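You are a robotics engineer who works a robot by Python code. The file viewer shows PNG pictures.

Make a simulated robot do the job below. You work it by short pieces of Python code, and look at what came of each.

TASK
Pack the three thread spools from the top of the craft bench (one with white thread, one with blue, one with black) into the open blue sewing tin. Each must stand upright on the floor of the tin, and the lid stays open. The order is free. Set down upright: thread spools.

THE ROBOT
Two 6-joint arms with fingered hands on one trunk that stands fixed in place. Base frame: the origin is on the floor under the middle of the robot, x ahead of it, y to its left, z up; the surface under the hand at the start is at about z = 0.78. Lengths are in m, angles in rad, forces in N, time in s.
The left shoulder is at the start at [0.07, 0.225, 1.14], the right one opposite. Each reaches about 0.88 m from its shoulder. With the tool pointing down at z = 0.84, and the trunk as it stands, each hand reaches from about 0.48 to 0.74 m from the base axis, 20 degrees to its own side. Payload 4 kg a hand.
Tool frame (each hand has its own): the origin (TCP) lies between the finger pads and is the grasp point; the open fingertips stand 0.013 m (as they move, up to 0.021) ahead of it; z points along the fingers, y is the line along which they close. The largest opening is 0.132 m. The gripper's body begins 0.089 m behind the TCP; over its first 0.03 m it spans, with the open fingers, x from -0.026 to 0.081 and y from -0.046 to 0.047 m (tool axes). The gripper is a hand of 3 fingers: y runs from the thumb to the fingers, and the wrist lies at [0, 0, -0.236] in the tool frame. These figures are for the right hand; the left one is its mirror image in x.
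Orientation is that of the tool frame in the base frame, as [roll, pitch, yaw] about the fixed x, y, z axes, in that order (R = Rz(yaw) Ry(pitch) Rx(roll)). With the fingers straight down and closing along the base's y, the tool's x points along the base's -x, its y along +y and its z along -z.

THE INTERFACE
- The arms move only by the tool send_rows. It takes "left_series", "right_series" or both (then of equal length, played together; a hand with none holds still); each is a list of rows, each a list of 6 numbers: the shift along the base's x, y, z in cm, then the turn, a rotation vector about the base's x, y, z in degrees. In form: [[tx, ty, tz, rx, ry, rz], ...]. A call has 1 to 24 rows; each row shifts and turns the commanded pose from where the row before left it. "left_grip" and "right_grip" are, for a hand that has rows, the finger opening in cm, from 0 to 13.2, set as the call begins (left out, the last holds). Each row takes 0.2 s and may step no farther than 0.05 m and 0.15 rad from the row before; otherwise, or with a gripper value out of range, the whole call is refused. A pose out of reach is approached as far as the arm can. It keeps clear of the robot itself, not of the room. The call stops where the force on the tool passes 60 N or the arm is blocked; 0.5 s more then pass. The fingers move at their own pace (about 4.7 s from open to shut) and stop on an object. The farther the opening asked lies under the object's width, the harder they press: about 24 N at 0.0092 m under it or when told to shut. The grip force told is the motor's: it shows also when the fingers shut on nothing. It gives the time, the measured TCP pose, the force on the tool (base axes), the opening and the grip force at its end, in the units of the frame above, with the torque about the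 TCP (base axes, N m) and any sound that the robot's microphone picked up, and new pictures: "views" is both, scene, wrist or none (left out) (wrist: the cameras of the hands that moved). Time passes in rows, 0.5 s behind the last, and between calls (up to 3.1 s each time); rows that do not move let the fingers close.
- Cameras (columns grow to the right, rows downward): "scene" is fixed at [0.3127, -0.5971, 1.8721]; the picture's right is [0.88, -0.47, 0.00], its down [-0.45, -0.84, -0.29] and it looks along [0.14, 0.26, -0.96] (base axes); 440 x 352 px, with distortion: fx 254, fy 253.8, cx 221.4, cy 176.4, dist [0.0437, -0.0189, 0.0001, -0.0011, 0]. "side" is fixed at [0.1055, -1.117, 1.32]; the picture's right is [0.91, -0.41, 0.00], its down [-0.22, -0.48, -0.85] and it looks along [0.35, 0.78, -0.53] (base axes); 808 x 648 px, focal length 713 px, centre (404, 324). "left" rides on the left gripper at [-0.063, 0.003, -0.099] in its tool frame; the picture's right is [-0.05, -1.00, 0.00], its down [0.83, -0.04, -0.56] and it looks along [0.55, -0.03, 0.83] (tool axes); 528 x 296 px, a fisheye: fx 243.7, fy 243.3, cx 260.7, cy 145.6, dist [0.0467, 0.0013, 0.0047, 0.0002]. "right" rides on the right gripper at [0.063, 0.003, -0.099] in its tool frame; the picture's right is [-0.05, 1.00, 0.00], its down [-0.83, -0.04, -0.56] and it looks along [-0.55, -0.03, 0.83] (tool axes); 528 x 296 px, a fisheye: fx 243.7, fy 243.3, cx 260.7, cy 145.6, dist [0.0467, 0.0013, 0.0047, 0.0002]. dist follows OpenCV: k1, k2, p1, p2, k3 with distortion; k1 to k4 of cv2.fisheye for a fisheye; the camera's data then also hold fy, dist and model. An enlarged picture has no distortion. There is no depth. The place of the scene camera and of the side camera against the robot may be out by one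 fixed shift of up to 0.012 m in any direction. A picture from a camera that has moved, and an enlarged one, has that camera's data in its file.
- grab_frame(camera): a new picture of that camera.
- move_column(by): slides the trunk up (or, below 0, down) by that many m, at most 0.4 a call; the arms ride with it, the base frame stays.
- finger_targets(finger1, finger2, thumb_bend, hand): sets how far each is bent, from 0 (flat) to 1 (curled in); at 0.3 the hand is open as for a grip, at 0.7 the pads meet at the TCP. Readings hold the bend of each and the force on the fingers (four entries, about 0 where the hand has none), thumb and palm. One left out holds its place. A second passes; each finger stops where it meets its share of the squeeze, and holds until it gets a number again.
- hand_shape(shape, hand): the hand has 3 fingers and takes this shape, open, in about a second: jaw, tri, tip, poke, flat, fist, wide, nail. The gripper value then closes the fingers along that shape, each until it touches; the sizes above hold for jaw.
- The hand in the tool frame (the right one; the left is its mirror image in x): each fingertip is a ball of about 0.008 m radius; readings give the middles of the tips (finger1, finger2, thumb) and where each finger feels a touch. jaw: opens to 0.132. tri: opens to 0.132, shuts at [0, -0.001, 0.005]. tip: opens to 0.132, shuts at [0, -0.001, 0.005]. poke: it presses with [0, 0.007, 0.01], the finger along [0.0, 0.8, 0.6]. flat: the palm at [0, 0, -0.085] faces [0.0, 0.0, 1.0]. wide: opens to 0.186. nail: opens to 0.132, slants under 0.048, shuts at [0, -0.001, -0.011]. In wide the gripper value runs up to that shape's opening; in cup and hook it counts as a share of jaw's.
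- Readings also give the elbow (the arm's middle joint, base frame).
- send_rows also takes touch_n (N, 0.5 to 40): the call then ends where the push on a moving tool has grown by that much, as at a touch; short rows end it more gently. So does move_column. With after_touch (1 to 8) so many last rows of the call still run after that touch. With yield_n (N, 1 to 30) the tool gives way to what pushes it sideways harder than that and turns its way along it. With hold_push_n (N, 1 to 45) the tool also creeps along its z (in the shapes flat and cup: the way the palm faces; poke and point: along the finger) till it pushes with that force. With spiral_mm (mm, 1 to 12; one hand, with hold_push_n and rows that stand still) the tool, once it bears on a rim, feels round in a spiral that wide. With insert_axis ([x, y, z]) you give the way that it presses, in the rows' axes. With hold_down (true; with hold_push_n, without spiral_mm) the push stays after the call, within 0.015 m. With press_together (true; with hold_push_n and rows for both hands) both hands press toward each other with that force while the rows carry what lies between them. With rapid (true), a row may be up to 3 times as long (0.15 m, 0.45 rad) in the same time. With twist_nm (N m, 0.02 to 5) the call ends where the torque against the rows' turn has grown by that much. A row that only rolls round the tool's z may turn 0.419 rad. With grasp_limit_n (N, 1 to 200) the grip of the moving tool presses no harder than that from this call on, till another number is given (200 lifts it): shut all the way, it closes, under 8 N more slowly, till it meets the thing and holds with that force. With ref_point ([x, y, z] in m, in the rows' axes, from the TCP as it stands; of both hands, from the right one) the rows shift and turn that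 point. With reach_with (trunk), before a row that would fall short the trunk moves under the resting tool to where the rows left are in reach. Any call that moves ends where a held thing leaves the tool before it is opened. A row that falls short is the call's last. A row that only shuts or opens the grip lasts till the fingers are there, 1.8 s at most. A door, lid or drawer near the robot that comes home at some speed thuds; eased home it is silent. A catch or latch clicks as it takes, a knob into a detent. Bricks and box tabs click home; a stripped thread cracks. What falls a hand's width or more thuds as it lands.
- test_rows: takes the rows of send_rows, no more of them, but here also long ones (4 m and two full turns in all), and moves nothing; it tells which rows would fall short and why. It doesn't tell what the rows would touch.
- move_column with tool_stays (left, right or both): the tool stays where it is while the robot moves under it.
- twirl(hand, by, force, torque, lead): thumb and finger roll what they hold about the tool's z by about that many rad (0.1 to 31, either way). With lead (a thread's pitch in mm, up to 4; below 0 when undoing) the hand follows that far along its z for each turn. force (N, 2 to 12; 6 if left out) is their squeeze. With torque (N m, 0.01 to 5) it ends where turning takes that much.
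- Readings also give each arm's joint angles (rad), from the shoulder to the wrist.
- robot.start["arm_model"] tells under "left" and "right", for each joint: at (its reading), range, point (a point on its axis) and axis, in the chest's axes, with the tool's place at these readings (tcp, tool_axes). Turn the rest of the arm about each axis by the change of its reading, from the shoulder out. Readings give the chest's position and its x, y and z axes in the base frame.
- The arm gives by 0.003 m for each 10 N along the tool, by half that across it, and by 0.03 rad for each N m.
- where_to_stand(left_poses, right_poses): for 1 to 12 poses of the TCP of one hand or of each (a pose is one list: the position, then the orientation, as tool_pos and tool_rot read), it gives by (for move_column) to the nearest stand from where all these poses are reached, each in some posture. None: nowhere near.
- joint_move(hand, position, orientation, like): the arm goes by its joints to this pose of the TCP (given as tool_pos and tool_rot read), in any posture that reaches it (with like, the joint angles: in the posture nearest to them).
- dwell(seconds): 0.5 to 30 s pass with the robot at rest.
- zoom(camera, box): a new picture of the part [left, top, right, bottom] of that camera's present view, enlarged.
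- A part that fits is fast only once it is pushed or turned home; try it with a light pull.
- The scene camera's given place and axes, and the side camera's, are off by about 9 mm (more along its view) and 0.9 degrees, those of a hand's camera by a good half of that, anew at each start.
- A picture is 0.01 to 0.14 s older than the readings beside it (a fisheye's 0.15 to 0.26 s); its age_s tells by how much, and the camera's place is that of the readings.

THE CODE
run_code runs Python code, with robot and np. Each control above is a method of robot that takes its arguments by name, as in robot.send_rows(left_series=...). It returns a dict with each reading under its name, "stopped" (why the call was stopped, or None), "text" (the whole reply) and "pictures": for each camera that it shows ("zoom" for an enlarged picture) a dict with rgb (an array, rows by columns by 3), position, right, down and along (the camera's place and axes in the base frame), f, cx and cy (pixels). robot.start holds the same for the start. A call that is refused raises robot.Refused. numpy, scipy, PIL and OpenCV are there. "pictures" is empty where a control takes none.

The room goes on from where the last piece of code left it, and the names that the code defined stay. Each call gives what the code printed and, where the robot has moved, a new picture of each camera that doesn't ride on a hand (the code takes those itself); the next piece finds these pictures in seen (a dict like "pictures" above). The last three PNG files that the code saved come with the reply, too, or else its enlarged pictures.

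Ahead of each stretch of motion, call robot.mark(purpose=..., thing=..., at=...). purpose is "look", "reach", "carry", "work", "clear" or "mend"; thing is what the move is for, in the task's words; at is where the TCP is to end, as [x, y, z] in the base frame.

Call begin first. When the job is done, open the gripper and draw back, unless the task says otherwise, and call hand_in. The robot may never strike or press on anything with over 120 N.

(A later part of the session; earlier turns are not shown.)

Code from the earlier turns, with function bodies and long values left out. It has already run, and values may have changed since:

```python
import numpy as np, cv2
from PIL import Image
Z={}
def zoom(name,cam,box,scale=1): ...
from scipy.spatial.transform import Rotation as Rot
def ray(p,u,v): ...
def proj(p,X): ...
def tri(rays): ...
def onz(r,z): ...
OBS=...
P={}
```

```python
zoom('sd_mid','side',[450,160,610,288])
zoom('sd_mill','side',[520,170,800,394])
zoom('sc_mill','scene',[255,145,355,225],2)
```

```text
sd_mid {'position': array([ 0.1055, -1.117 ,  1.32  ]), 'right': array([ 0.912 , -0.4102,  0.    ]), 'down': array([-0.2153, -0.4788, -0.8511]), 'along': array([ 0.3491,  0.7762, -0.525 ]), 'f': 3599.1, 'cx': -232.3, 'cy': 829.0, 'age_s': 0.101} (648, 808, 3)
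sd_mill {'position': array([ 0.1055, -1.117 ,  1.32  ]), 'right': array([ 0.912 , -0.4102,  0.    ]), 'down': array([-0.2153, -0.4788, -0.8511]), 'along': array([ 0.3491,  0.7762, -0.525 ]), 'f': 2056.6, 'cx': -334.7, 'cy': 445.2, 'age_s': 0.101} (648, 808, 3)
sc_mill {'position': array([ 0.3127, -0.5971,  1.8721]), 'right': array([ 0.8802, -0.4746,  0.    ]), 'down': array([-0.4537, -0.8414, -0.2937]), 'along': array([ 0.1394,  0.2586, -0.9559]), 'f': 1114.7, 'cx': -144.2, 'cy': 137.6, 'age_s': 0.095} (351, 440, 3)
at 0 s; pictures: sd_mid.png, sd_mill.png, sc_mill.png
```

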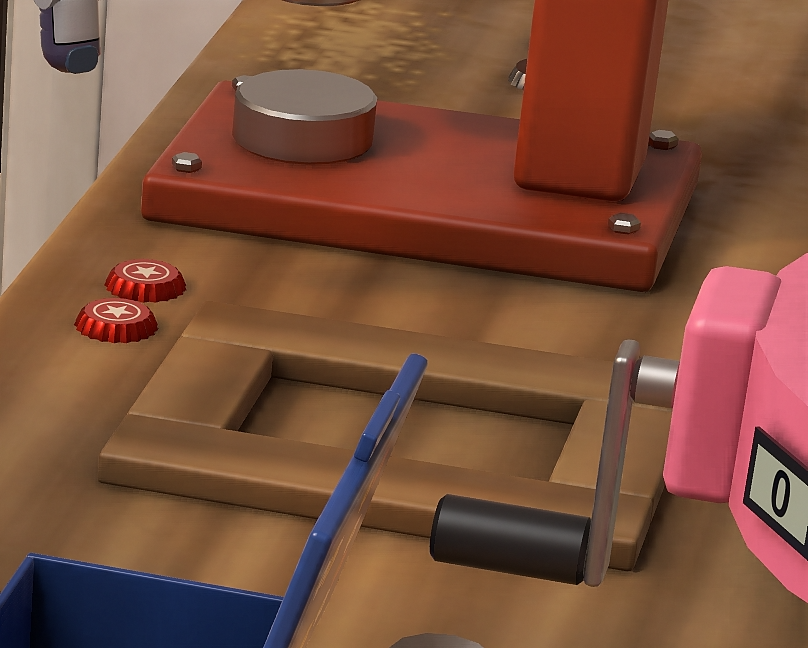

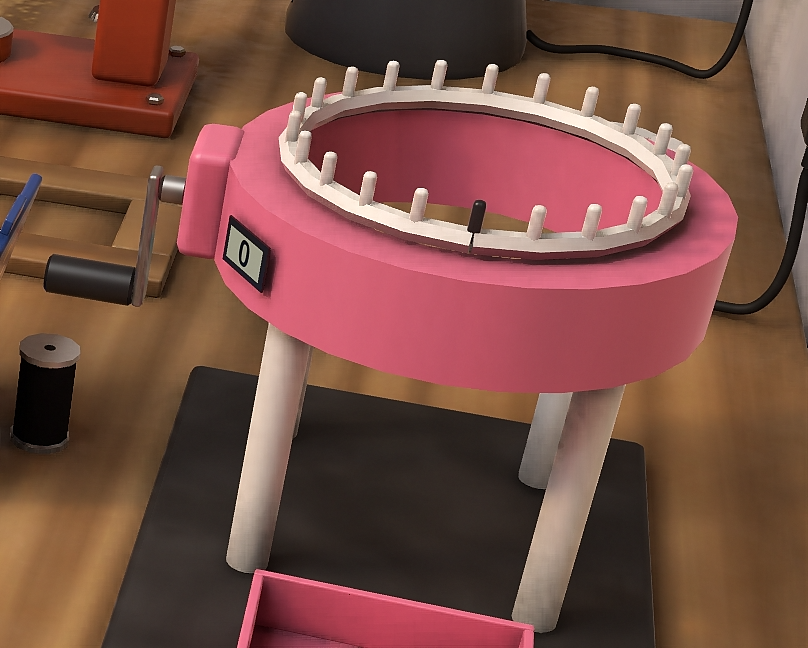

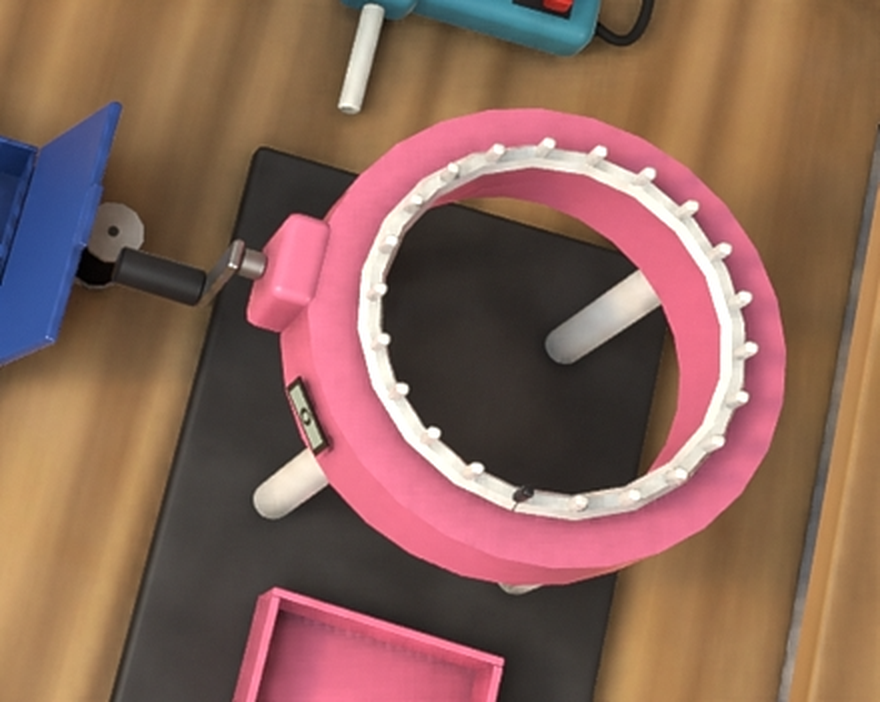

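```python
from scipy.optimize import least_squares
CAM={'sc_tin2':'scene','sc_blue':'scene','sc_hand':'scene','sc_mid':'scene','sc_mill':'scene','sc_far':'scene','scene_tin':'scene',
     'side_tin':'side','sd_blue':'side','sd_hand':'side','sd_mid':'side','sd_mill':'side','r0_tin':'right','r0_mid':'right','l0':'left','r0':'right'}
Z['l0']=robot.start['pictures']['left'];Z['r0']=robot.start['pictures']['right']
def add(k,*o):
    OBS.setdefault(k,[]).extend(o)
def h(n,u,v): return (n,u/2,v/2)
add('white_top',h('r0_tin',547.5,627))
add('tinA_top',h('r0_tin',551,768)); add('tinB_top',h('r0_tin',74,449)); add('tinC_top',h('r0_tin',115,726))
add('tinD_top',h('r0_tin',513,944),h('sc_tin2',477,280))
add('tinB_bot',h('r0_tin',274,503))
add('cap1',h('r0_mid',593,424),('sd_mid',116,311),('side_tin',336,88),h('l0',916,73))
add('cap2',h('r0_mid',670,486),('sd_mid',146,271),('side_tin',359,56),h('sc_mid',189,273),h('sc_hand',522,444),h('l0',898,22))
add('bolt1',h('r0_mid',818,607),('sd_mid',187,158),h('sc_mid',220,133),h('sc_hand',557,294))
add('bolt2',h('r0_mid',516,818),('sd_mid',624,219),h('sc_mid',539,222))
add('anvil',h('r0_mid',832,738),('sd_mid',306,94),h('sc_mid',314,61),h('sc_hand',658,218))
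add('rib_y',h('r0_mid',362,992),h('sc_far',338,287))
add('frame_j1',h('r0_mid',262,398),('sd_mid',233,430),h('sc_mid',241,526))
add('peg',('sd_mill',479,203),h('sc_mill',526,492))
def Tof(r,hand='right'):
    return np.array(r[hand+'_tool_pos']),Rot.from_euler('xyz',r[hand+'_tool_rot']).as_matrix()
def tips(r,hand='right'):
    p,R=Tof(r,hand); return [p+R@np.array(t) for t in r[hand+'_fingertips']]
tr=tips(robot.start);tl=tips(robot.start,'left')
for n in ['sd_hand','sc_hand','r0','r0_mid','l0','sd_mid']:
    print(n,[np.round(proj(Z[n],t)*(1 if n.startswith('sd') else 2),1) for t in (tr+tl if n=='sd_hand' else tl+tr if n=='l0' else tr)])
KN=[(tr[0],('sd_hand',329,490)),(tr[1],('sd_hand',369.5,485)),(tr[2],('sd_hand',483,577)),
    (tl[1],('sd_hand',137,271)),(tl[0],('sd_hand',173,268)),(tl[2],('sd_hand',253,327)),(tr[2],h('sc_hand',476,612))]
def corr(p,c):
    q=dict(p); A=np.array([p['right'],p['down'],p['along']]).T
    u,s,vt=np.linalg.svd(A);A=u@vt
    q['position']=p['position']+A@c[:3]; B=A@Rot.from_rotvec(c[3:]).as_matrix()
    q['right'],q['down'],q['along']=B.T; return q
cams=['scene','side','right','left']
SAMEZ=[['white_top','black_top','blue_top'],['tinA_top','tinB_top','tinC_top','tinD_top'],['cap1','cap2'],['bolt1','bolt2'],['lid_far','lid_near']]
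def BA(verbose=True):
    global C
    keys=[k for k in OBS if len(OBS[k])>1]
    x0=np.concatenate([np.zeros(24+3)]+[tri([ray(Z[n],u,v) for n,u,v in OBS[k]])[0] for k in keys])
    def loc(n,u,v):
        p=Z[n];o,d=ray(p,u,v);A=np.array([p['right'],p['down'],p['along']]).T
        l=np.linalg.solve(A,d);uu,s,vt=np.linalg.svd(A);return cams.index(CAM[n]),o,uu@vt,l/np.linalg.norm(l)
    L=[(i,)+loc(*o) for i,k in enumerate(keys) for o in OBS[k]]
    LK=[(X,)+loc(*o) for X,o in KN]
    idx=np.array([l[0] for l in L]); allL=L+LK
    ci=np.array([l[1] for l in allL]);oo=np.array([l[2] for l in allL]);AA=np.array([l[3] for l in allL]);ll=np.array([l[4] for l in allL])
    XK=np.array([l[0] for l in LK]); sig=np.array([0.0007]*len(L)+[0.001]*len(LK))
    def f(x):
        c=x[:24].reshape(4,6);sh=x[24:27];X=x[27:].reshape(-1,3)
        Rm=Rot.from_rotvec(c[:,3:]).as_matrix()
        o=oo+np.einsum('nij,nj->ni',AA,c[ci,:3]);d=np.einsum('nij,njk,nk->ni',AA,Rm[ci],ll)
        r=[(np.cross(np.vstack([X[idx],XK])-o,d)/sig[:,None]).ravel()]
        for j,n in enumerate(['sc_tin2','side_tin']):
            p=Z[n];A=np.array([p['right'],p['down'],p['along']]).T
            r+= [(A@c[j,:3]-sh)/0.007,c[j,3:]/0.01]
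        r+=[sh/0.006,c[2:,:3].ravel()/0.0035,c[2:,3:].ravel()/0.006]
        for g in SAMEZ:
            zz=np.array([X[keys.index(k),2] for k in g]);r.append((zz-zz.mean())/0.0007)
        return np.concatenate(r)
    s=least_squares(f,x0,loss='soft_l1',f_scale=2,x_scale=0.01)
    C=dict(zip(cams,s.x[:24].reshape(4,6)));X=s.x[27:].reshape(-1,3)
    res=np.linalg.norm(f(s.x)[:3*len(allL)].reshape(-1,3),axis=1)*sig
    cov=np.linalg.inv(s.jac.T@s.jac);sd=np.sqrt(np.diag(cov))[27:].reshape(-1,3)
    for i,k in enumerate(keys):
        P[k]=X[i]
        if verbose: print(f'{k:12s}',X[i],'ab',ab(X[i])[:2],'res mm',np.round(res[:len(L)][idx==i]*1000,1),'sd',np.round(sd[i]*1000,1))
    print('known',np.round(res[len(L):]*1000,1)); 
    for k in C: print(k,C[k])
s2=np.sqrt(.5)
def ab(X): return np.array([(X[0]+X[1])*s2,(X[0]-X[1])*s2,X[2]])
def xy(a,b,z): return np.array([(a+b)*s2,(a-b)*s2,z])
BA()
```

```text
sd_hand [array([328.4, 491.4]), array([370.1, 485.8]), array([483.7, 575.9]), array([176.1, 269.5]), array([138.3, 274.1]), array([254.4, 326.6])]
sc_hand [array([253. , 364.4]), array([302.2, 343.1]), array([447.2, 628.3])]
r0 [array([806. , 218.3]), array([785.3, 292.8]), array([252.9, 280.4])]
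r0_mid [array([1039.9,  342.2]), array([987.8, 488.3]), array([-33. , 464.4])]
l0 [array([248.3, 220.9]), array([269.6, 299.4]), array([799.6, 291.1]), array([984.3, 300.8]), array([1006.4,  261.4]), array([1114.8,  297.9])]
sd_mid [array([-162.3,  -79.7]), array([-100.7,  -87.9]), array([67.5, 45.5])]
white_top    [ 0.5347 -0.2428  0.8321] ab [0.2064 0.5498] res mm [0.4 0.2 0.3] sd [1.2 1.4 1.4]
black_top    [ 0.6396 -0.3881  0.832 ] ab [0.1779 0.7267] res mm [0.1 0.2] sd [1.4 1.8 1.6]
blue_top     [ 0.3717 -0.7931  0.8323] ab [-0.2979  0.8236] res mm [0.3 0.3] sd [2.8 3.1 1.7]
tinA_top     [ 0.571  -0.2728  0.8246] ab [0.2108 0.5967] res mm [0.5 0.3 0.7] sd [1.2 1.4 1.4]
tinB_top     [ 0.4886 -0.3554  0.8247] ab [0.0942 0.5968] res mm [0.3 0.5 0.4] sd [1.5 1.6 1.5]
tinC_top     [ 0.548  -0.4146  0.8249] ab [0.0943 0.6807] res mm [0.3 0.1 0.3] sd [1.4 1.8 1.5]
tinB_bot     [ 0.4868 -0.3569  0.7805] ab [0.0919 0.5966] res mm [0.2 0.1 0.1] sd [1.5 1.6 1.7]
tinC_bot     [ 0.5474 -0.4161  0.78  ] ab [0.0928 0.6813] res mm [0.1 0.1] sd [1.6 1.9 1.9]
lid_far      [ 0.6489 -0.35    0.9065] ab [0.2113 0.7063] res mm [0.3 0.4] sd [1.3 1.7 1.5]
lid_near     [ 0.5653 -0.4333  0.9068] ab [0.0933 0.7061] res mm [0.5 0.5] sd [1.5 1.9 1.5]
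crank_end    [ 0.6142 -0.4144  0.8899] ab [0.1413 0.7274] res mm [0.6 0.6] sd [1.5 1.9 1.7]
crank_base   [ 0.6427 -0.4411  0.8898] ab [0.1425 0.7664] res mm [0.2 0.2] sd [1.5 2.  1.7]
crank_top    [ 0.6476 -0.4403  0.9466] ab [0.1466 0.7693] res mm [0.3 0.3] sd [1.6 2.  1.7]
ycrank_end   [ 0.4072 -0.7586  0.8157] ab [-0.2485  0.8244] res mm [0.1 0.1] sd [2.6 3.1 2.3]
ycrank_base  [ 0.4351 -0.7857  0.8159] ab [-0.2479  0.8632] res mm [0.1 0.1] sd [2.6 3.2 2.3]
tinD_top     [ 0.6309 -0.332   0.8243] ab [0.2114 0.6809] res mm [0.4 0.3] sd [1.3 1.6 1.5]
cap1         [ 0.7282 -0.0475  0.7856] ab [0.4813 0.5485] res mm [0.6 0.2 0.3 0.6] sd [1.5 1.8 1.6]
cap2         [ 0.757  -0.0192  0.7856] ab [0.5217 0.5488] res mm [0.2 0.3 0.5 0.2 0.1 0.4] sd [1.5 1.8 1.6]
bolt1        [0.8048 0.0362 0.8034] ab [0.5947 0.5435] res mm [0.7 0.2 0.9 0.2] sd [1.9 2.2 1.8]
bolt2        [ 0.9246 -0.0844  0.8033] ab [0.5941 0.7135] res mm [0.3 0.3 0.2] sd [2.4 1.8 1.8]
anvil        [0.8626 0.0442 0.8178] ab [0.6412 0.5787] res mm [0.7 0.5 0.3 1.2] sd [2.3 2.4 1.9]
rib_y        [ 1.09   -0.1812  0.7974] ab [0.6426 0.8989] res mm [0.1 0.1] sd [3.4 2.  2.5]
frame_j1     [ 0.7092 -0.1596  0.7892] ab [0.3886 0.6143] res mm [0.5 1.8 0.9] sd [1.3 1.5 1.6]
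peg          [ 0.6819 -0.5889  0.9864] ab [0.0658 0.8986] res mm [0.4 0.4] sd [2.  2.5 2. ]
known [0.8 0.1 0.7 0.9 0.8 0.9 0.2]
scene [-0.0076 -0.0023  0.0089 -0.0078  0.0009 -0.0174]
side [-0.002  -0.0004  0.0042  0.0002  0.0023 -0.0011]
right [ 0.0019  0.0028 -0.0055 -0.0013  0.003   0.0131]
left [ 0.0015 -0.0026 -0.0024  0.0026  0.004  -0.0021]
at 0 s; pictures: none, as the robot has not moved
```

```python
zoom('sd_hand2','side',[380,50,540,178]);CAM['sd_hand2']='side'
zoom('sd_arm','side',[0,0,500,260]);CAM['sd_arm']='side'
zoom('sd_y','side',[490,420,808,648]);CAM['sd_y']='side'
def cp(n): return corr(Z[n],C[CAM[n]])
p=cp('sd_blue')
print('flange dia',np.linalg.norm(onz(ray(p,254,290),P['blue_top'][2])-onz(ray(p,411,294),P['blue_top'][2])))
```

```text
sd_hand2 {'position': array([ 0.1055, -1.117 ,  1.32  ]), 'right': array([ 0.912 , -0.4102,  0.    ]), 'down': array([-0.2153, -0.4788, -0.8511]), 'along': array([ 0.3491,  0.7762, -0.525 ]), 'f': 3599.1, 'cx': 121.2, 'cy': 1384.5, 'age_s': 0.101} (648, 808, 3)
sd_arm {'position': array([ 0.1055, -1.117 ,  1.32  ]), 'right': array([ 0.912 , -0.4102,  0.    ]), 'down': array([-0.2153, -0.4788, -0.8511]), 'along': array([ 0.3491,  0.7762, -0.525 ]), 'f': 1151.7, 'cx': 652.9, 'cy': 523.6, 'age_s': 0.101} (648, 808, 3)
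sd_y {'position': array([ 0.1055, -1.117 ,  1.32  ]), 'right': array([ 0.912 , -0.4102,  0.    ]), 'down': array([-0.2153, -0.4788, -0.8511]), 'along': array([ 0.3491,  0.7762, -0.525 ]), 'f': 1810.9, 'cx': -218.5, 'cy': -175.2, 'age_s': 0.101} (648, 808, 3)
flange dia 0.02998475661747596
at 0 s; pictures: sd_hand2.png, sd_arm.png, sd_y.png
```

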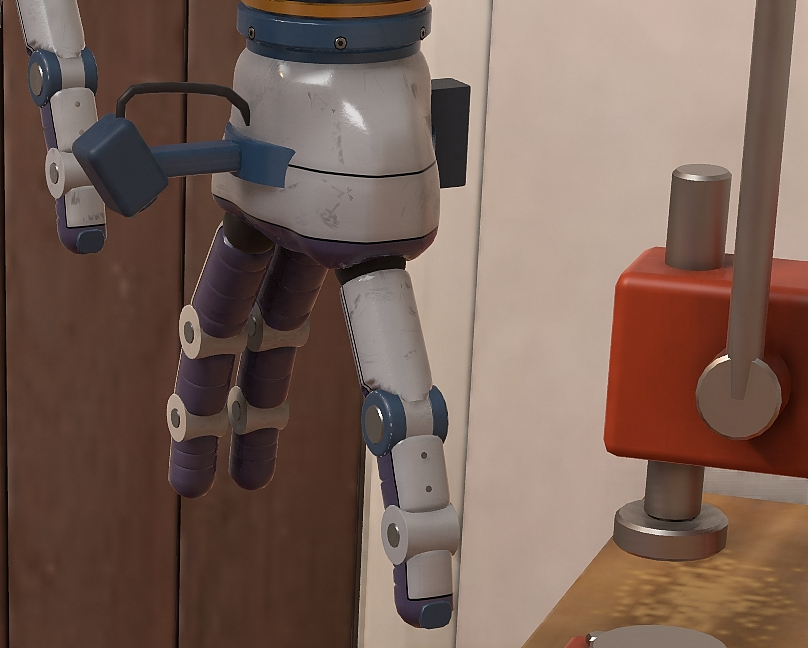

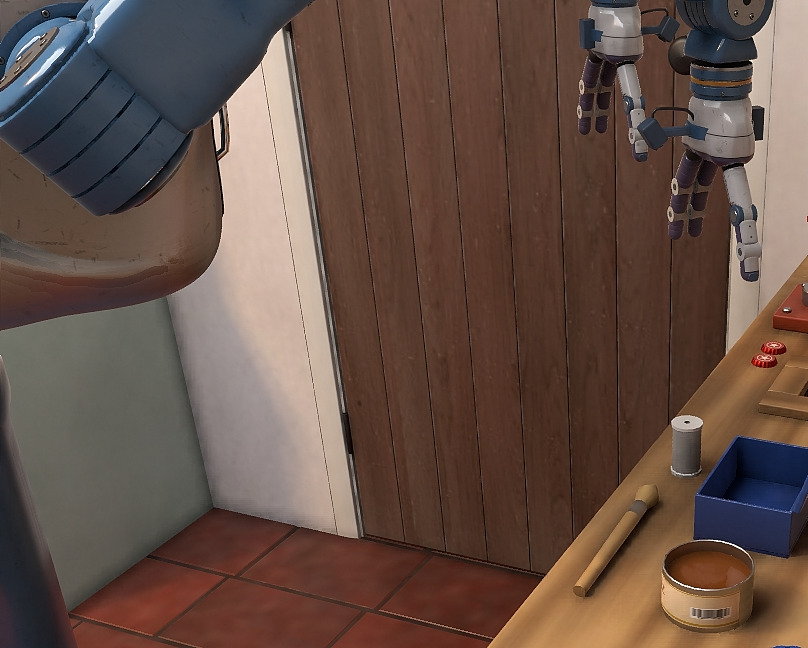

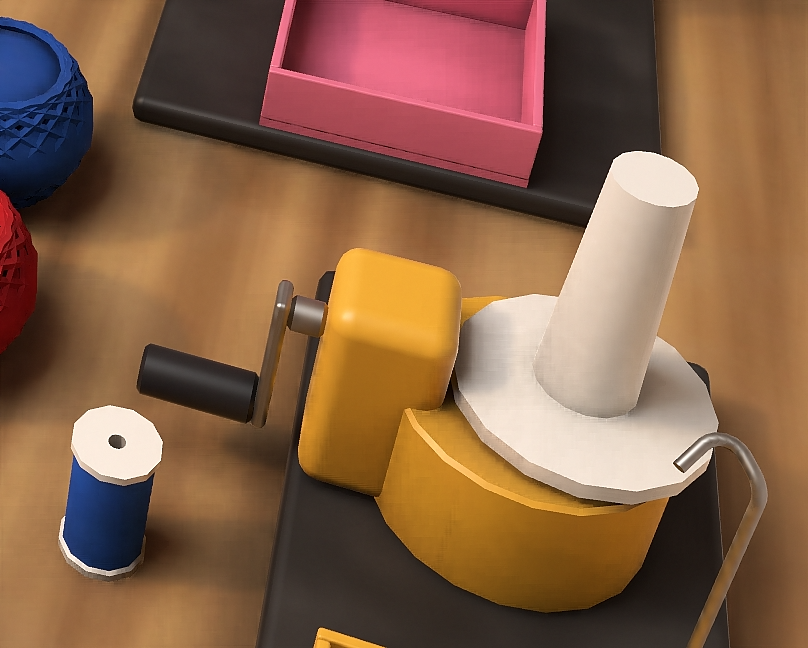

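```python
p0,R0=Tof(robot.start)
def intool(p,u,v,axis,val,T):
    o,d=ray(p,u,v);o=T[1].T@(o-T[0]);d=T[1].T@d
    return o+d*(val-o[axis])/d[axis]
p=cp('sd_hand2')
for n,u,v,ax,val in [('f j2',189,332,0,0.024),('f j3',176,418,0,0.023),('f base',247,228,0,0.012),('t j2',374,424,0,0.013),('t j3',392,535,0,0.012),('t base',370,268,0,0),
    ('cam',72,145,1,0.015),('cam',128,216,1,-0.009),('cam',120,115,1,0.003),('box',470,84,1,-0.008),('box',466,186,1,-0.008),('ring',237,20,1,0.012),('ring',432,20,1,-0.012)]:
    print(n,intool(p,u,v,ax,val,(p0,R0)))
pr=cp('r0')
for n,a,b in [('fj2',(189,332),(857,297)),('fj3',(176,418),(821,218)),('tj2',(374,424),(222,373)),('tj3',(392,535),(236,290))]:
    X,e=tri([ray(p,*a),ray(pr,b[0]/2,b[1]/2)]);print(n,R0.T@(X-p0),np.round(e,4))
def T2(*o):
    X,e=tri([ray(cp(n),u,v) for n,u,v in o]);return ab(X),np.round(e,4)
print('gear near top',T2(('sd_mid',702,322),h('sc_tin2',797,467)))
print('gear far top',T2(('sd_mid',712,269),h('sc_tin2',817,370)))
print('gear near bot',T2(('sd_mid',667,490),h('sc_tin2',757,507)))
pm=cp('sc_mill')
for uv in [(520,108),(786,350),(560,567),(330,220),(420,130)]: print('ring',ab(onz(ray(pm,uv[0]/2,uv[1]/2),0.965)))
print('ygear near top',T2(('sd_y',348,318),h('sc_blue',628,412)))
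print('ycrank top',T2(('sd_y',285,285),h('sc_blue',570,347)))
zoom('sc_y','scene',[170,225,330,352],2);CAM['sc_y']='scene'
zoom('sd_g','side',[130,380,470,648]);CAM['sd_g']='side'
AM=robot.start['arm_model']['right']
def FK(q,chest=None):
    cpos=np.array(robot.start['chest position']) if chest is None else chest
    CA=np.array(robot.start['chest axes']).T
    R=np.eye(3);t=np.zeros(3);pts=[]
    for i in range(7):
        a=np.array(AM['axis'][i]);pt=np.array(AM['point'][i]);pts.append(cpos+CA@(R@pt+t))
        if i==2: continue
        Ri=Rot.from_rotvec(a/np.linalg.norm(a)*(q[i]-AM['at'][i])).as_matrix()
        t=t+R@(pt-Ri@pt);R=R@Ri
    return cpos+CA@(R@np.array(AM['tcp'])+t),CA@R@np.array(AM['tool_axes']).T,np.array(pts)
q0=np.array(robot.start['right_joint angles'])
print(FK(q0),p0,R0)
```

```text
f j2 [ 0.024   0.0492 -0.0513]
f j3 [ 0.023   0.0613 -0.0193]
f base [ 0.012   0.0313 -0.0877]
t j2 [ 0.013  -0.0634 -0.0497]
t j3 [ 0.012  -0.076  -0.0184]
t base [ 0.     -0.0322 -0.0885]
cam [ 0.0799  0.015  -0.123 ]
cam [ 0.0717 -0.009  -0.1061]
cam [ 0.0691  0.003  -0.1333]
box [-0.0456 -0.008  -0.1349]
box [-0.0459 -0.008  -0.1038]
ring [ 0.0258  0.012  -0.1559]
ring [-0.029  -0.012  -0.1559]
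fj2 [ 0.0196  0.0589 -0.0484] [0. 0.]
fj3 [ 0.0187  0.0706 -0.0163] [0. 0.]
tj2 [ 0.0087 -0.0551 -0.0469] [0.0001 0.0001]
tj3 [ 0.0078 -0.0684 -0.0157] [0.0001 0.0001]
gear near top (array([0.1263, 0.7879, 0.9639]), array([0.0002, 0.0002]))
gear far top (array([0.1594, 0.786 , 0.9645]), array([0.0002, 0.0002]))
gear near bot (array([0.125 , 0.7859, 0.9187]), array([0., 0.]))
ring [0.2369 0.868  0.965 ]
ring [0.1645 0.9961 0.965 ]
ring [0.0459 0.924  0.965 ]
ring [0.1622 0.8013 0.965 ]
ring [0.2138 0.829  0.965 ]
ygear near top (array([-0.2599,  0.8868,  0.876 ]), array([0.0001, 0.0001]))
ycrank top (array([-0.2469,  0.8657,  0.8705]), array([0.0003, 0.0003]))
sc_y {'position': array([ 0.3127, -0.5971,  1.8721]), 'right': array([ 0.8802, -0.4746,  0.    ]), 'down': array([-0.4537, -0.8414, -0.2937]), 'along': array([ 0.1394,  0.2586, -0.9559]), 'f': 703.0, 'cx': 141.5, 'cy': -130.7, 'age_s': 0.095} (351, 440, 3)
sd_g {'position': array([ 0.1055, -1.117 ,  1.32  ]), 'right': array([ 0.912 , -0.4102,  0.    ]), 'down': array([-0.2153, -0.4788, -0.8511]), 'along': array([ 0.3491,  0.7762, -0.525 ]), 'f': 1693.7, 'cx': 651.2, 'cy': -122.0, 'age_s': 0.101} (648, 808, 3)
(array([ 0.623 , -0.0827,  0.9512]), array([[-0.9998,  0.0089,  0.0198],
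       [ 0.0088,  0.9999, -0.0063],
       [-0.0198, -0.006 , -0.9998]]), array([[ 0.0693, -0.1546,  1.14  ],
       [ 0.0693, -0.2246,  1.1399],
       [ 0.1412, -0.1957,  1.198 ],
       [ 0.3276, -0.128 ,  1.3099],
       [ 0.4293, -0.1075,  1.2884],
       [ 0.6183, -0.0812,  1.1875],
       [ 0.6195, -0.0816,  1.1325]])) [ 0.6417 -0.0825  0.9389] [[-0.9999  0.0106  0.0009]
 [ 0.0106  0.9999 -0.0056]
 [-0.001  -0.0056 -1.    ]]
at 0 s; pictures: sc_y.png, sd_g.png
```

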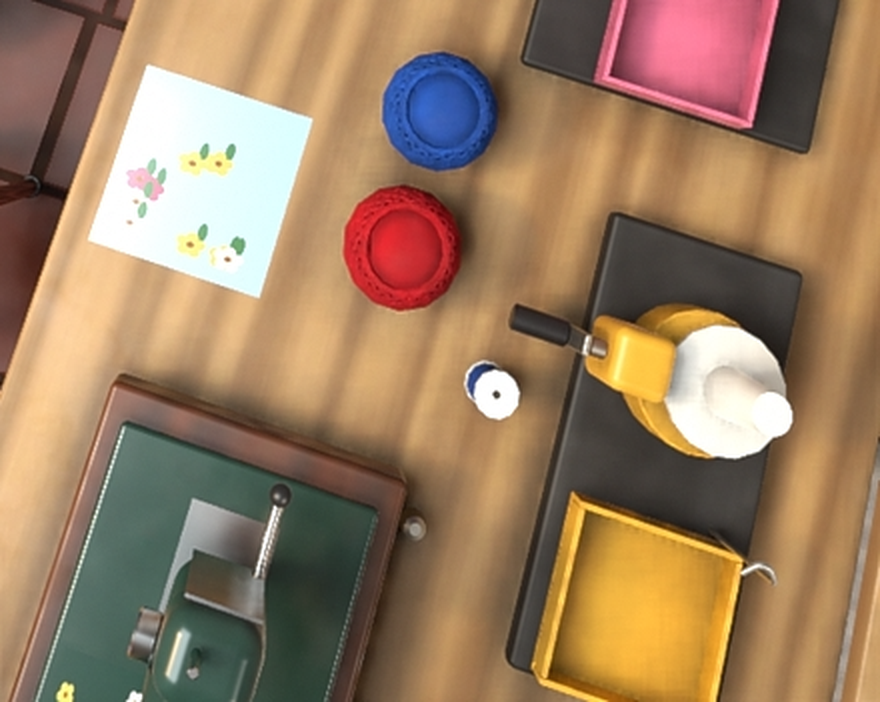

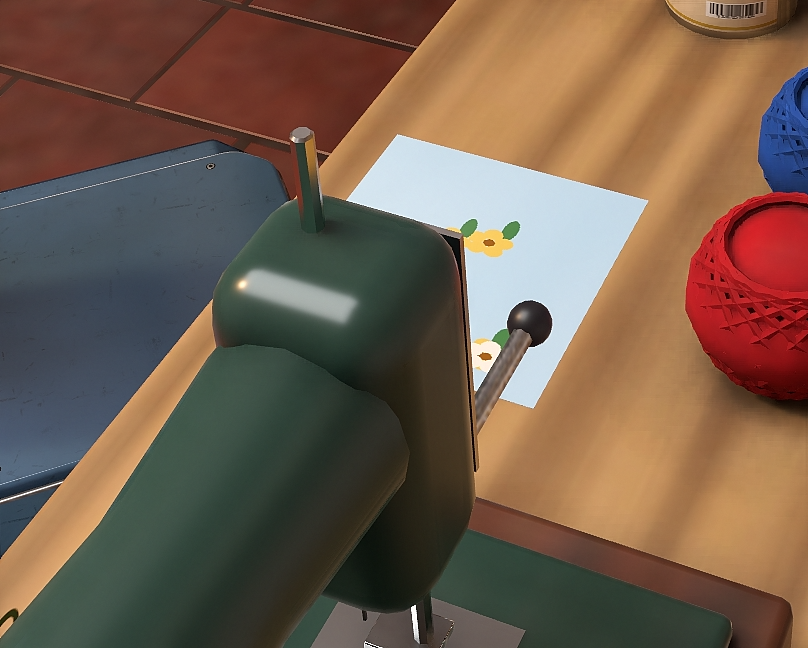

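```python
print('lid bottom near',T2(('side_tin',417,470),h('sc_tin2',404,573)))
print('tab far',T2(('side_tin',557,154),h('sc_tin2',556,330)),'tab near',T2(('side_tin',536,190),h('sc_tin2',535,410)))
print('green pin',T2(('sd_g',302,134),h('sc_y',192,671)),'knob',T2(('sd_g',530,323),h('sc_y',280,495)))
print('cone top',T2(('sd_y',654,178),h('sc_y',772,414)))
RX=Rot.from_rotvec([0,0.0195,0]).as_matrix()
def FK2(q,dz=0):
    p,R,pts=FK(q,np.array(robot.start['chest position'])+dz*np.array([0.0193,0,1]));return RX@p,RX@R,pts@RX.T
print(FK2(q0)[:2])
RNG=np.array(AM['range']);JI=[0,1,3,4,5,6]
def IK(p,R,qi,dz=0):
    def f(x):
        q=np.zeros(7);q[JI]=x;pp,RR,_=FK2(q,dz)
        return np.concatenate([pp-p,0.2*Rot.from_matrix(RR@R.T).as_rotvec()])
    s=least_squares(f,np.clip(np.array(qi)[JI],RNG[JI,0]+1e-3,RNG[JI,1]-1e-3),bounds=(RNG[JI,0],RNG[JI,1]))
    q=np.zeros(7);q[JI]=s.x;return q,np.linalg.norm(s.fun)
M=np.array([[s2,s2,0],[s2,-s2,0],[0,0,1]])
def chain(ytip):
    best=None
    for t in np.linspace(0,1.05,106):
        th=np.radians(np.array([34,21,10])*(1-t)+np.array([7,-23,-48])*t)
        pts=[np.array([0.031,-0.088])]
        for L,a in zip([0.048,0.034,0.022],th): pts.append(pts[-1]+L*np.array([np.sin(a),np.cos(a)]))
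        e=abs(pts[-1][0]-ytip)
        if best is None or e<best[0]: best=(e,np.array(pts))
    return best[1]
def handmodel(w):
    c=chain(w/2+0.008);S=[]
    rad=[0.0105,0.0105,0.0095,0.008]
    for x,sg in [(0.012,1),(-0.012,1),(0,-1)]:
        for i in range(3):
            for t in np.linspace(0,1,7):
                yz=c[i]*(1-t)+c[i+1]*t;S.append([x,sg*yz[0],yz[1],rad[i]*(1-t)+rad[i+1]*t+(0.001 if sg<0 else 0)])
    nf=len(S)
    for z,hy in [(-0.095,0.036),(-0.107,0.036),(-0.12,0.033),(-0.135,0.028)]:
        for x in np.linspace(-0.017,0.017,4):
            for y in np.linspace(-hy,hy,8): S.append([x,y,z,0.011])
    for z in np.linspace(-0.145,-0.19,5): S.append([0,0,z,0.034])
    S.append([0,0,-0.236,0.055])
    for x in [0.035,0.05]: S.append([x,0.003,-0.118,0.01])
    for x,z in [(0.067,-0.108),(0.069,-0.12)]: S.append([x,0.003,z,0.018])
    for z in [-0.108,-0.119,-0.13]:
        for y in (-0.005,0.005): S.append([-0.039,y,z,0.009])
    return np.array(S),nf,c[-1]
def sbox(Q,lo,hi):
    lo=np.array(lo);hi=np.array(hi);d=np.abs(Q-(lo+hi)/2)-(hi-lo)/2
    return np.linalg.norm(np.maximum(d,0),axis=-1)+np.minimum(d.max(-1),0)
def scyl(Q,c,r,lo,hi,ax=2):
    o=[i for i in range(3) if i!=ax]
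    d=np.stack([np.linalg.norm(Q[...,o]-np.array(c),axis=-1)-r,np.abs(Q[...,ax]-(lo+hi)/2)-(hi-lo)/2],-1)
    return np.linalg.norm(np.maximum(d,0),axis=-1)+np.minimum(d.max(-1),0)
G=dict(a0=0.0928,a1=0.2118,b0=0.596,b1=0.6815,rim=0.825,hinge=np.array([0.684,0.825]),top=np.array([0.7063,0.907]),crank=(0.142,0.890),cb=0.7265)
def obst(Q,spools=()):
    g=G;D={}
    D['wall']=np.minimum.reduce([sbox(Q,[g['a0'],g['b0'],.78],[g['a0']+.003,g['b1'],g['rim']]),sbox(Q,[g['a1']-.003,g['b0'],.78],[g['a1'],g['b1'],g['rim']]),
        sbox(Q,[g['a0'],g['b0'],.78],[g['a1'],g['b0']+.003,g['rim']]),sbox(Q,[g['a0'],g['b1']-.003,.78],[g['a1'],g['b1'],g['rim']])])
    u=g['top']-g['hinge'];L=np.linalg.norm(u);u=u/L;n=np.array([u[1],-u[0]])
    q=Q[...,1:]-g['hinge'];QL=np.stack([Q[...,0],q@u,q@n],-1);am=(g['a0']+g['a1'])/2
    D['lid']=np.minimum(sbox(QL,[g['a0'],0,-.0027],[g['a1'],L,.0027]),sbox(QL,[am-.016,L-.008,-.006],[am+.016,L+.005,0]))
    ca,cz=g['crank'];cb=g['cb']
    D['crank']=np.minimum.reduce([scyl(Q,(ca,cz),0.009,cb,cb+.04,1),sbox(Q,[ca-.007,cb+.04,cz-.007],[ca+.007,cb+.045,cz+.058]),scyl(Q,(ca,cz+.051),0.007,cb+.04,cb+.06,1)])
    D['mill']=np.minimum.reduce([sbox(Q,[.122,.784,.916],[.163,.805,.966]),scyl(Q,(.1425,.898),.1,.915,.966),scyl(Q,(.1425,.898),.08,.915,.988),sbox(Q,[-.1,.785,.78],[.245,1.0,.795]),
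        scyl(Q,(.085,.84),.011,.78,.92),scyl(Q,(.2,.84),.011,.78,.92)])
    D['table']=Q[...,2]-0.78
    D['can']=scyl(Q,(0.0,0.62),0.037,.78,.825)
    for i,s in enumerate(spools): D['sp%d'%i]=scyl(Q,s,0.015,.78,.835)
    return D
def clear(p,R,S,spools=(),detail=False):
    Q=(p+S[:,:3]@R.T)@M.T;D=obst(Q,spools);d={k:float((v-S[:,3]).min()) for k,v in D.items()}
    return {k:round(v*1000,1) for k,v in d.items()} if detail else min(d.values())
RD=np.diag([-1.,1,-1])
def ori(yaw,ty=0,tx=0):
    return Rot.from_euler('z',yaw,degrees=True).as_matrix()@RD@Rot.from_euler('x',tx,degrees=True).as_matrix()@Rot.from_euler('y',ty,degrees=True).as_matrix()
Sg,nf,tipg=handmodel(0.023);So,_,tipo=handmodel(0.038);print(tipg,tipo,chain(0.027))
GP=np.array([0,0.002,tipg[1]])
sh=RX@np.array([0.0693,-0.2246,1.14])
res=[]
gb=P['black_top']-[0,0,0.013]
for yaw in range(-180,180,5):
    for ty in range(-70,71,5):
        for tx in (-15,-10,-5,0,5,10,15):
            R=ori(yaw,ty,tx);p=gb-R@GP
            w=p-0.236*R[:,2]
            dist=np.linalg.norm((w-sh)[:2])
            if dist>0.645: continue
            res.append((clear(p,R,So),yaw,ty,tx,dist,w[2]))
res.sort(reverse=True);res=np.array(res)
print(res[:10]);print(res[np.abs(res[:,2])<=55][:10]);print(res[np.abs(res[:,2])<=35][:20])
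```

```text
lid bottom near (array([0.0936, 0.6852, 0.8275]), array([0., 0.]))
tab far (array([0.1667, 0.7076, 0.914 ]), array([0.0004, 0.0004])) tab near (array([0.1369, 0.7076, 0.9141]), array([0., 0.]))
green pin (array([-0.4467,  0.6707,  1.0505]), array([0.0005, 0.0005])) knob (array([-0.3807,  0.6967,  0.9314]), array([0.0005, 0.0005]))
cone top (array([-0.2478,  0.961 ,  0.9503]), array([0.0002, 0.0002]))
(array([ 0.6414, -0.0827,  0.9389]), array([[-1.    ,  0.0088,  0.0003],
       [ 0.0088,  0.9999, -0.0063],
       [-0.0003, -0.0062, -0.9999]]))
[0.0193 0.0094] [0.0272 0.0109] [[ 0.031  -0.088 ]
 [ 0.0437 -0.0417]
 [ 0.0382 -0.0082]
 [ 0.0272  0.0109]]
[[   0.0061 -105.       70.      -15.        0.601     0.8995]
 [   0.0048 -105.       65.      -15.        0.593     0.9187]
 [   0.0041 -105.       70.      -10.        0.6075    0.9013]
 [   0.0038 -100.       65.      -15.        0.6116    0.9187]
 [   0.0032 -110.       70.      -15.        0.5816    0.8995]
 [   0.0031 -105.       65.      -10.        0.6011    0.9208]
 [   0.003  -105.       70.       -5.        0.6141    0.9024]
 [   0.0022 -105.       65.       -5.        0.6093    0.9221]
 [   0.0017 -105.       65.        0.        0.6176    0.9227]
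 [   0.0017   80.      -60.       15.        0.606     0.938 ]]
[[   0.0014 -180.      -20.      -15.        0.6402    1.0412]
 [   0.0009 -180.      -20.      -10.        0.6436    1.0457]
 [  -0.0002 -105.       55.       -5.        0.5982    0.959 ]
 [  -0.0004   80.      -55.       15.        0.5967    0.9555]
 [  -0.0005  175.      -15.      -15.        0.6259    1.0474]
 [  -0.0006  -70.        0.       15.        0.6225    1.0565]
 [  -0.0013 -180.      -15.      -15.        0.6198    1.0474]
 [  -0.0014  -15.       15.       15.        0.6367    1.0485]
 [  -0.0017  -65.        0.       10.        0.603     1.061 ]
 [  -0.0017 -100.       55.      -10.        0.6039    0.9573]]
[[   0.0014 -180.      -20.      -15.        0.6402    1.0412]
 [   0.0009 -180.      -20.      -10.        0.6436    1.0457]
 [  -0.0005  175.      -15.      -15.        0.6259    1.0474]
 [  -0.0006  -70.        0.       15.        0.6225    1.0565]
 [  -0.0013 -180.      -15.      -15.        0.6198    1.0474]
 [  -0.0014  -15.       15.       15.        0.6367    1.0485]
 [  -0.0017  -65.        0.       10.        0.603     1.061 ]
 [  -0.0018 -180.      -15.      -10.        0.6233    1.0521]
 [  -0.0018  170.      -15.      -15.        0.6317    1.0474]
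 [  -0.0023  -65.        0.       15.        0.6194    1.0565]
 [  -0.0023  -80.        5.       15.        0.6364    1.0556]
 [  -0.0024  175.      -15.      -10.        0.6279    1.0521]
 [  -0.0024  -75.        0.       15.        0.6252    1.0565]
 [  -0.0025  -60.        0.        0.        0.5706    1.0644]
 [  -0.0027 -175.      -20.      -15.        0.6335    1.0412]
 [  -0.0029  -75.        5.        5.        0.5997    1.0627]
 [  -0.0029  165.      -15.      -15.        0.637     1.0474]
 [  -0.003   175.      -10.      -15.        0.605     1.0519]
 [  -0.0031 -175.      -20.      -10.        0.6384    1.0457]
 [  -0.0031  -75.        5.       10.        0.6177    1.0601]]
at 0 s; pictures: none, as the robot has not moved
```

```python
ps=cp('sd_mill');pm=cp('sc_mill')
print('leg near',T2(('sd_mill',247,561),h('sc_mill',271,500)),'leg far back',T2(('sd_mill',537,478),h('sc_mill',563,346)))
print('plate corner',T2(('sd_mill',195,367),h('sc_mill',259,148)))
p=corr(robot.start['pictures']['side'],C['side']);p2=corr(robot.start['pictures']['scene'],C['scene'])
X,e=tri([ray(p,438.5,350),ray(p2,235.5,205)]);print('can',ab(X),e)
G['hinge']=np.array([0.6847,0.8255]);G['top']=np.array([0.7068,0.909])
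from scipy.optimize import differential_evolution
def chain_t(t):
    th=np.radians(np.array([34,21,10])*(1-t)+np.array([7,-23,-48])*t)
    return np.vstack([[0.031,-0.088],[0.031,-0.088]+np.cumsum(np.array([0.048,0.034,0.022])[:,None]*np.stack([np.sin(th),np.cos(th)],1),0)])
BODY=So[nf:].copy();tt=np.linspace(0,1,7)[:,None]
def hand2(tf,tth):
    rad=np.array([0.0105,0.0105,0.0095,0.008]);out=[]
    for x,sg,t in [(0.012,1,tf),(-0.012,1,tf),(0,-1,tth)]:
        c=chain_t(t);N=np.column_stack([np.full(4,x),sg*c[:,0],c[:,1],rad+(0.001 if sg<0 else 0)])
        out+=[N[i]*(1-tt)+N[i+1]*tt for i in range(3)]
    return np.vstack(out+[BODY])
from scipy.optimize import brentq
from functools import lru_cache
@lru_cache(None)
def asym(d):
    f=lambda m: np.linalg.norm(chain_t(m+d)[-1]-chain_t(m-d)[-1]*[-1,1])-0.039
    m=brentq(f,0.5,1.1);a=chain_t(m+d)[-1];b=chain_t(m-d)[-1]*[-1,1]
    g=b+(a-b)*0.55
    return m,np.array([0,g[0],g[1]]),np.degrees(np.arctan2((a-b)[1],(a-b)[0]))
def pose(x,top):
    yaw,ty,inc,d,dep=x;m,g,ang=asym(round(d,2))
    R=ori(yaw,ty,inc)@Rot.from_euler('x',-ang,degrees=True).as_matrix()
    dz=dep+0.012*abs(np.sin(np.radians(ty)))+0.012*abs(np.sin(np.radians(inc)))
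    return top-[0,0,dz]-R@g,R,m
def cost(x,maxd):
    p,R,m=pose(x,P['black_top']);w=p-0.236*R[:,2];dist=np.linalg.norm((w-sh)[:2])
    return -clear(p,R,hand2(m+x[3]-0.09,m-x[3]-0.09))+2*max(0,dist-maxd)
for name,bd in [('thumb-a',[(-100,20),(-30,30)]),('thumb+a',[(90,220),(-30,30)]),('side camtop',[(60,160),(-55,-30)]),('side camlow',[(-130,-30),(30,55)]),('side camtop',[(60,160),(-65,-30)]),('side camlow',[(-130,-30),(30,65)])]:
  for dmax in (0.001,0.45):
    s=differential_evolution(cost,bd+[(-10,10),(-dmax,dmax),(0.007,0.015)],args=(0.622,),seed=1,maxiter=35,popsize=10,polish=False)
    p,R,m=pose(s.x,P['black_top']);w=p-0.236*R[:,2]
    print(name,np.round(s.x,3),round(-s.fun*1000,1),'wrist',ab(w),round(np.linalg.norm((w-sh)[:2]),3),clear(p,R,hand2(m+s.x[3]-0.09,m-s.x[3]-0.09),detail=True))
```

```text
leg near (array([0.0817, 0.8382, 0.7952]), array([0.0004, 0.0004])) leg far back (array([0.2014, 0.9582, 0.7949]), array([0., 0.]))
plate corner (array([0.259 , 0.7903, 0.7909]), array([0.0002, 0.0002]))
can [0.0001 0.6394 0.8206] [np.float64(5.340849757778359e-05), np.float64(5.3408497577733344e-05)]
thumb-a [-72.962   2.747   9.989  -0.      0.01 ] -1.0 wrist [0.2082 0.7561 1.0613] 0.612 {'wall': 22.3, 'lid': -1.0, 'crank': -1.0, 'mill': 3.4, 'table': 25.7, 'can': 126.1}
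thumb-a [-67.448  -0.872  -6.82    0.358   0.007] 4.1 wrist [0.2392 0.7483 1.0566] 0.622 {'wall': 25.4, 'lid': 4.2, 'crank': 4.1, 'mill': 25.5, 'table': 33.1, 'can': 133.5}
thumb+a [178.551 -14.288  -9.92    0.      0.008] -1.3 wrist [0.2507 0.741  1.0526] 0.622 {'wall': 9.8, 'lid': -1.2, 'crank': -1.3, 'mill': 22.9, 'table': 23.8, 'can': 145.8}
thumb+a [137.542  -6.248   9.391  -0.359   0.008] 3.7 wrist [0.2374 0.7485 1.0565] 0.621 {'wall': 26.5, 'lid': 3.7, 'crank': 4.0, 'mill': 3.7, 'table': 30.1, 'can': 135.7}
side camtop [ 78.423 -54.997   9.934   0.001   0.014] 3.5 wrist [-0.0023  0.8188  0.945 ] 0.602 {'wall': 8.2, 'lid': 3.5, 'crank': 4.4, 'mill': 3.5, 'table': 3.6, 'can': 99.5}
side camtop [112.755 -44.695   9.991   0.447   0.007] 4.4 wrist [-0.0094  0.8095  0.9406] 0.592 {'wall': 9.8, 'lid': 4.4, 'crank': 4.5, 'mill': 6.0, 'table': 7.2, 'can': 77.3}
side camlow [-104.545   54.994   -6.911   -0.       0.015] 5.3 wrist [-0.005   0.8123  0.9453] 0.595 {'wall': 7.7, 'lid': 5.3, 'crank': 5.3, 'mill': 7.8, 'table': 10.1, 'can': 93.3}
side camlow [-70.14   54.708  -7.923  -0.391   0.009] 6.9 wrist [-0.0079  0.8377  0.9234] 0.62 {'wall': 15.9, 'lid': 7.3, 'crank': 7.8, 'mill': 6.9, 'table': 15.8, 'can': 86.2}
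side camtop [ 78.559 -55.646   9.933   0.001   0.014] 3.7 wrist [-0.0031  0.8204  0.9429] 0.604 {'wall': 8.4, 'lid': 3.7, 'crank': 5.2, 'mill': 3.7, 'table': 3.7, 'can': 99.8}
side camtop [ 89.836 -54.599   9.861   0.131   0.011] 4.1 wrist [-0.0012  0.8273  0.9423] 0.611 {'wall': 9.3, 'lid': 4.5, 'crank': 4.1, 'mill': 4.3, 'table': 6.2, 'can': 98.5}
side camlow [-102.578   58.98    -9.933    0.       0.015] 9.1 wrist [-0.0124  0.8194  0.929 ] 0.601 {'wall': 9.1, 'lid': 9.1, 'crank': 10.6, 'mill': 9.1, 'table': 10.1, 'can': 93.8}
side camlow [-79.284  61.256  -7.314  -0.344   0.012] 11.6 wrist [-0.0197  0.8324  0.9047] 0.613 {'wall': 11.6, 'lid': 11.7, 'crank': 16.9, 'mill': 11.6, 'table': 13.7, 'can': 81.6}
at 0 s; pictures: none, as the robot has not moved
```

```python
pt=cp('scene_tin')
BR=[ab(onz(ray(pt,u,v),0.788)) for u,v in [(78,189),(73,207),(66,228),(30,347)]];print(BR)
_obst=obst
def scap(Q,A,B,r):
    A=np.array(A);B=np.array(B);t=np.clip((Q-A)@(B-A)/((B-A)@(B-A)),0,1);return np.linalg.norm(Q-A-t[...,None]*(B-A),axis=-1)-r
def obst(Q,spools=()):
    D=_obst(Q,spools);D['can']=scyl(Q,(0.0,0.64),0.037,.78,.823)
    D['mill']=np.minimum(D['mill'],scyl(Q,(.0817,.838),.011,.78,.92))
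    D['brush']=scap(Q,BR[0],BR[-1]+[-0.01,0,0],0.01)
    return D
def hm(w):
    t=brentq(lambda t:chain_t(t)[-1][0]-(w/2+0.008),-0.2,1.2);return hand2(t,t)
So=hm(0.037);Sg=hm(0.025)
GR={'white':None,'black':(57,-8,0.013),'blue':None}
def gpose(top,yaw,ty,inc,dep): return pose((yaw,ty,inc,0,dep),top)[:2]
def arr(x,order,detail=False):
    placed=[];out=[];Wt=tuple(ab(P['white_top'])[:2])
    for n in order:
        i={'white':0,'blue':4,'black':8}[n];a,b,yaw=x[i:i+3]
        ty,inc,dep=GR['black'] if n=='black' else (x[i+3],0,0.011)
        p,R=gpose(xy(a,b,0.8345),yaw,ty,inc,dep)
        sp=placed+([Wt] if order.index('white')>order.index(n) else [])
        own=min([a-G['a0']-.018,G['a1']-.018-a,b-G['b0']-.018,G['b1']-.018-b]+[np.hypot(a-s[0],b-s[1])-.03 for s in placed])
        if detail: print(' ',n,np.round([a,b,yaw,ty],3),'own',round(own*1000,1),clear(p,R,So,sp,True))
        out.append(min(own,clear(p,R,So,sp)));placed.append((a,b))
    return -(min(out)+0.05*sum(out))
AB=[(0.112,0.193),(0.615,0.663)]
import time
for order in (['white','black','blue'],['black','white','blue']):
  for seed in (0,1):
    t=time.time()
    s=differential_evolution(arr,AB+[(-110,25),(0,25)]+AB+[(-110,25),(12,25)]+AB+[(-140,-20)],args=(order,),seed=seed,maxiter=70,popsize=8,polish=False)
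    print(order,-s.fun,time.time()-t);arr(s.x,order,True)
```

```text
[array([0.1478, 0.5366, 0.788 ]), array([0.1279, 0.5376, 0.788 ]), array([0.1046, 0.5376, 0.788 ]), array([-0.0214,  0.541 ,  0.788 ])]
['white', 'black', 'blue'] 0.0003851651959288976 13.01473069190979
  white [  0.148   0.622 -54.763   5.773] own 8.3 {'wall': 7.5, 'lid': 26.7, 'crank': 55.9, 'mill': 100.2, 'table': 31.8, 'can': 65.4, 'brush': 67.5}
  black [   0.181    0.615 -128.113   57.   ] own 1.0 {'wall': -0.0, 'lid': 13.3, 'crank': 66.6, 'mill': 120.8, 'table': 14.5, 'can': 20.7, 'sp0': 8.7, 'brush': 28.6}
  blue [  0.169   0.651 -50.569  12.899] own 5.8 {'wall': 1.2, 'lid': 0.5, 'crank': 23.4, 'mill': 54.6, 'table': 28.9, 'can': 83.2, 'sp0': 3.0, 'sp1': 6.8, 'brush': 96.8}
['white', 'black', 'blue'] -0.0032564709629106982 12.921567440032959
  white [ 0.133  0.637 -8.346 12.815] own 21.9 {'wall': 1.5, 'lid': 4.4, 'crank': 31.6, 'mill': 78.8, 'table': 28.9, 'can': 60.0, 'brush': 65.2}
  black [   0.188    0.617 -122.077   57.   ] own 3.4 {'wall': -2.8, 'lid': 6.7, 'crank': 59.2, 'mill': 114.3, 'table': 14.5, 'can': 22.8, 'sp0': 2.9, 'brush': 33.4}
  blue [  0.192   0.646 -44.595  12.255] own -0.9 {'wall': -3.0, 'lid': 6.5, 'crank': 36.2, 'mill': 64.7, 'table': 29.1, 'can': 106.3, 'sp0': -0.9, 'sp1': 10.1, 'brush': 96.1}
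['black', 'white', 'blue'] -0.0030300812395878335 13.02184009552002
  black [   0.133    0.616 -115.672   57.   ] own 2.4 {'wall': -2.6, 'lid': 3.7, 'crank': 64.8, 'mill': 111.4, 'table': 14.5, 'can': 7.8, 'sp0': 66.6, 'brush': 31.6}
  white [  0.16    0.649 -43.046   5.056] own 12.2 {'wall': 8.9, 'lid': 12.0, 'crank': 38.8, 'mill': 74.6, 'table': 32.1, 'can': 75.1, 'sp0': 9.5, 'brush': 93.3}
  blue [  0.192   0.631 -94.962  13.726] own 2.1 {'wall': -3.2, 'lid': 4.1, 'crank': 47.6, 'mill': 88.8, 'table': 28.5, 'can': 117.6, 'sp0': 7.3, 'sp1': 16.6, 'brush': 63.2}
['black', 'white', 'blue'] 5.302616636474831e-05 13.171659469604492
  black [   0.182    0.615 -137.106   57.   ] own 1.0 {'wall': 0.0, 'lid': 20.5, 'crank': 71.4, 'mill': 127.1, 'table': 14.5, 'can': 25.5, 'sp0': 18.4, 'brush': 26.9}
  white [  0.112   0.627 -43.902   4.469] own 1.3 {'wall': 0.2, 'lid': 30.6, 'crank': 59.0, 'mill': 98.5, 'table': 32.2, 'can': 29.6, 'sp0': 10.4, 'brush': 66.7}
  blue [  0.169   0.648 -50.175  12.694] own 5.4 {'wall': 0.8, 'lid': 3.9, 'crank': 25.3, 'mill': 58.2, 'table': 28.9, 'can': 83.4, 'sp0': 4.0, 'sp1': 2.5, 'brush': 94.0}
at 0 s; pictures: none, as the robot has not moved
```

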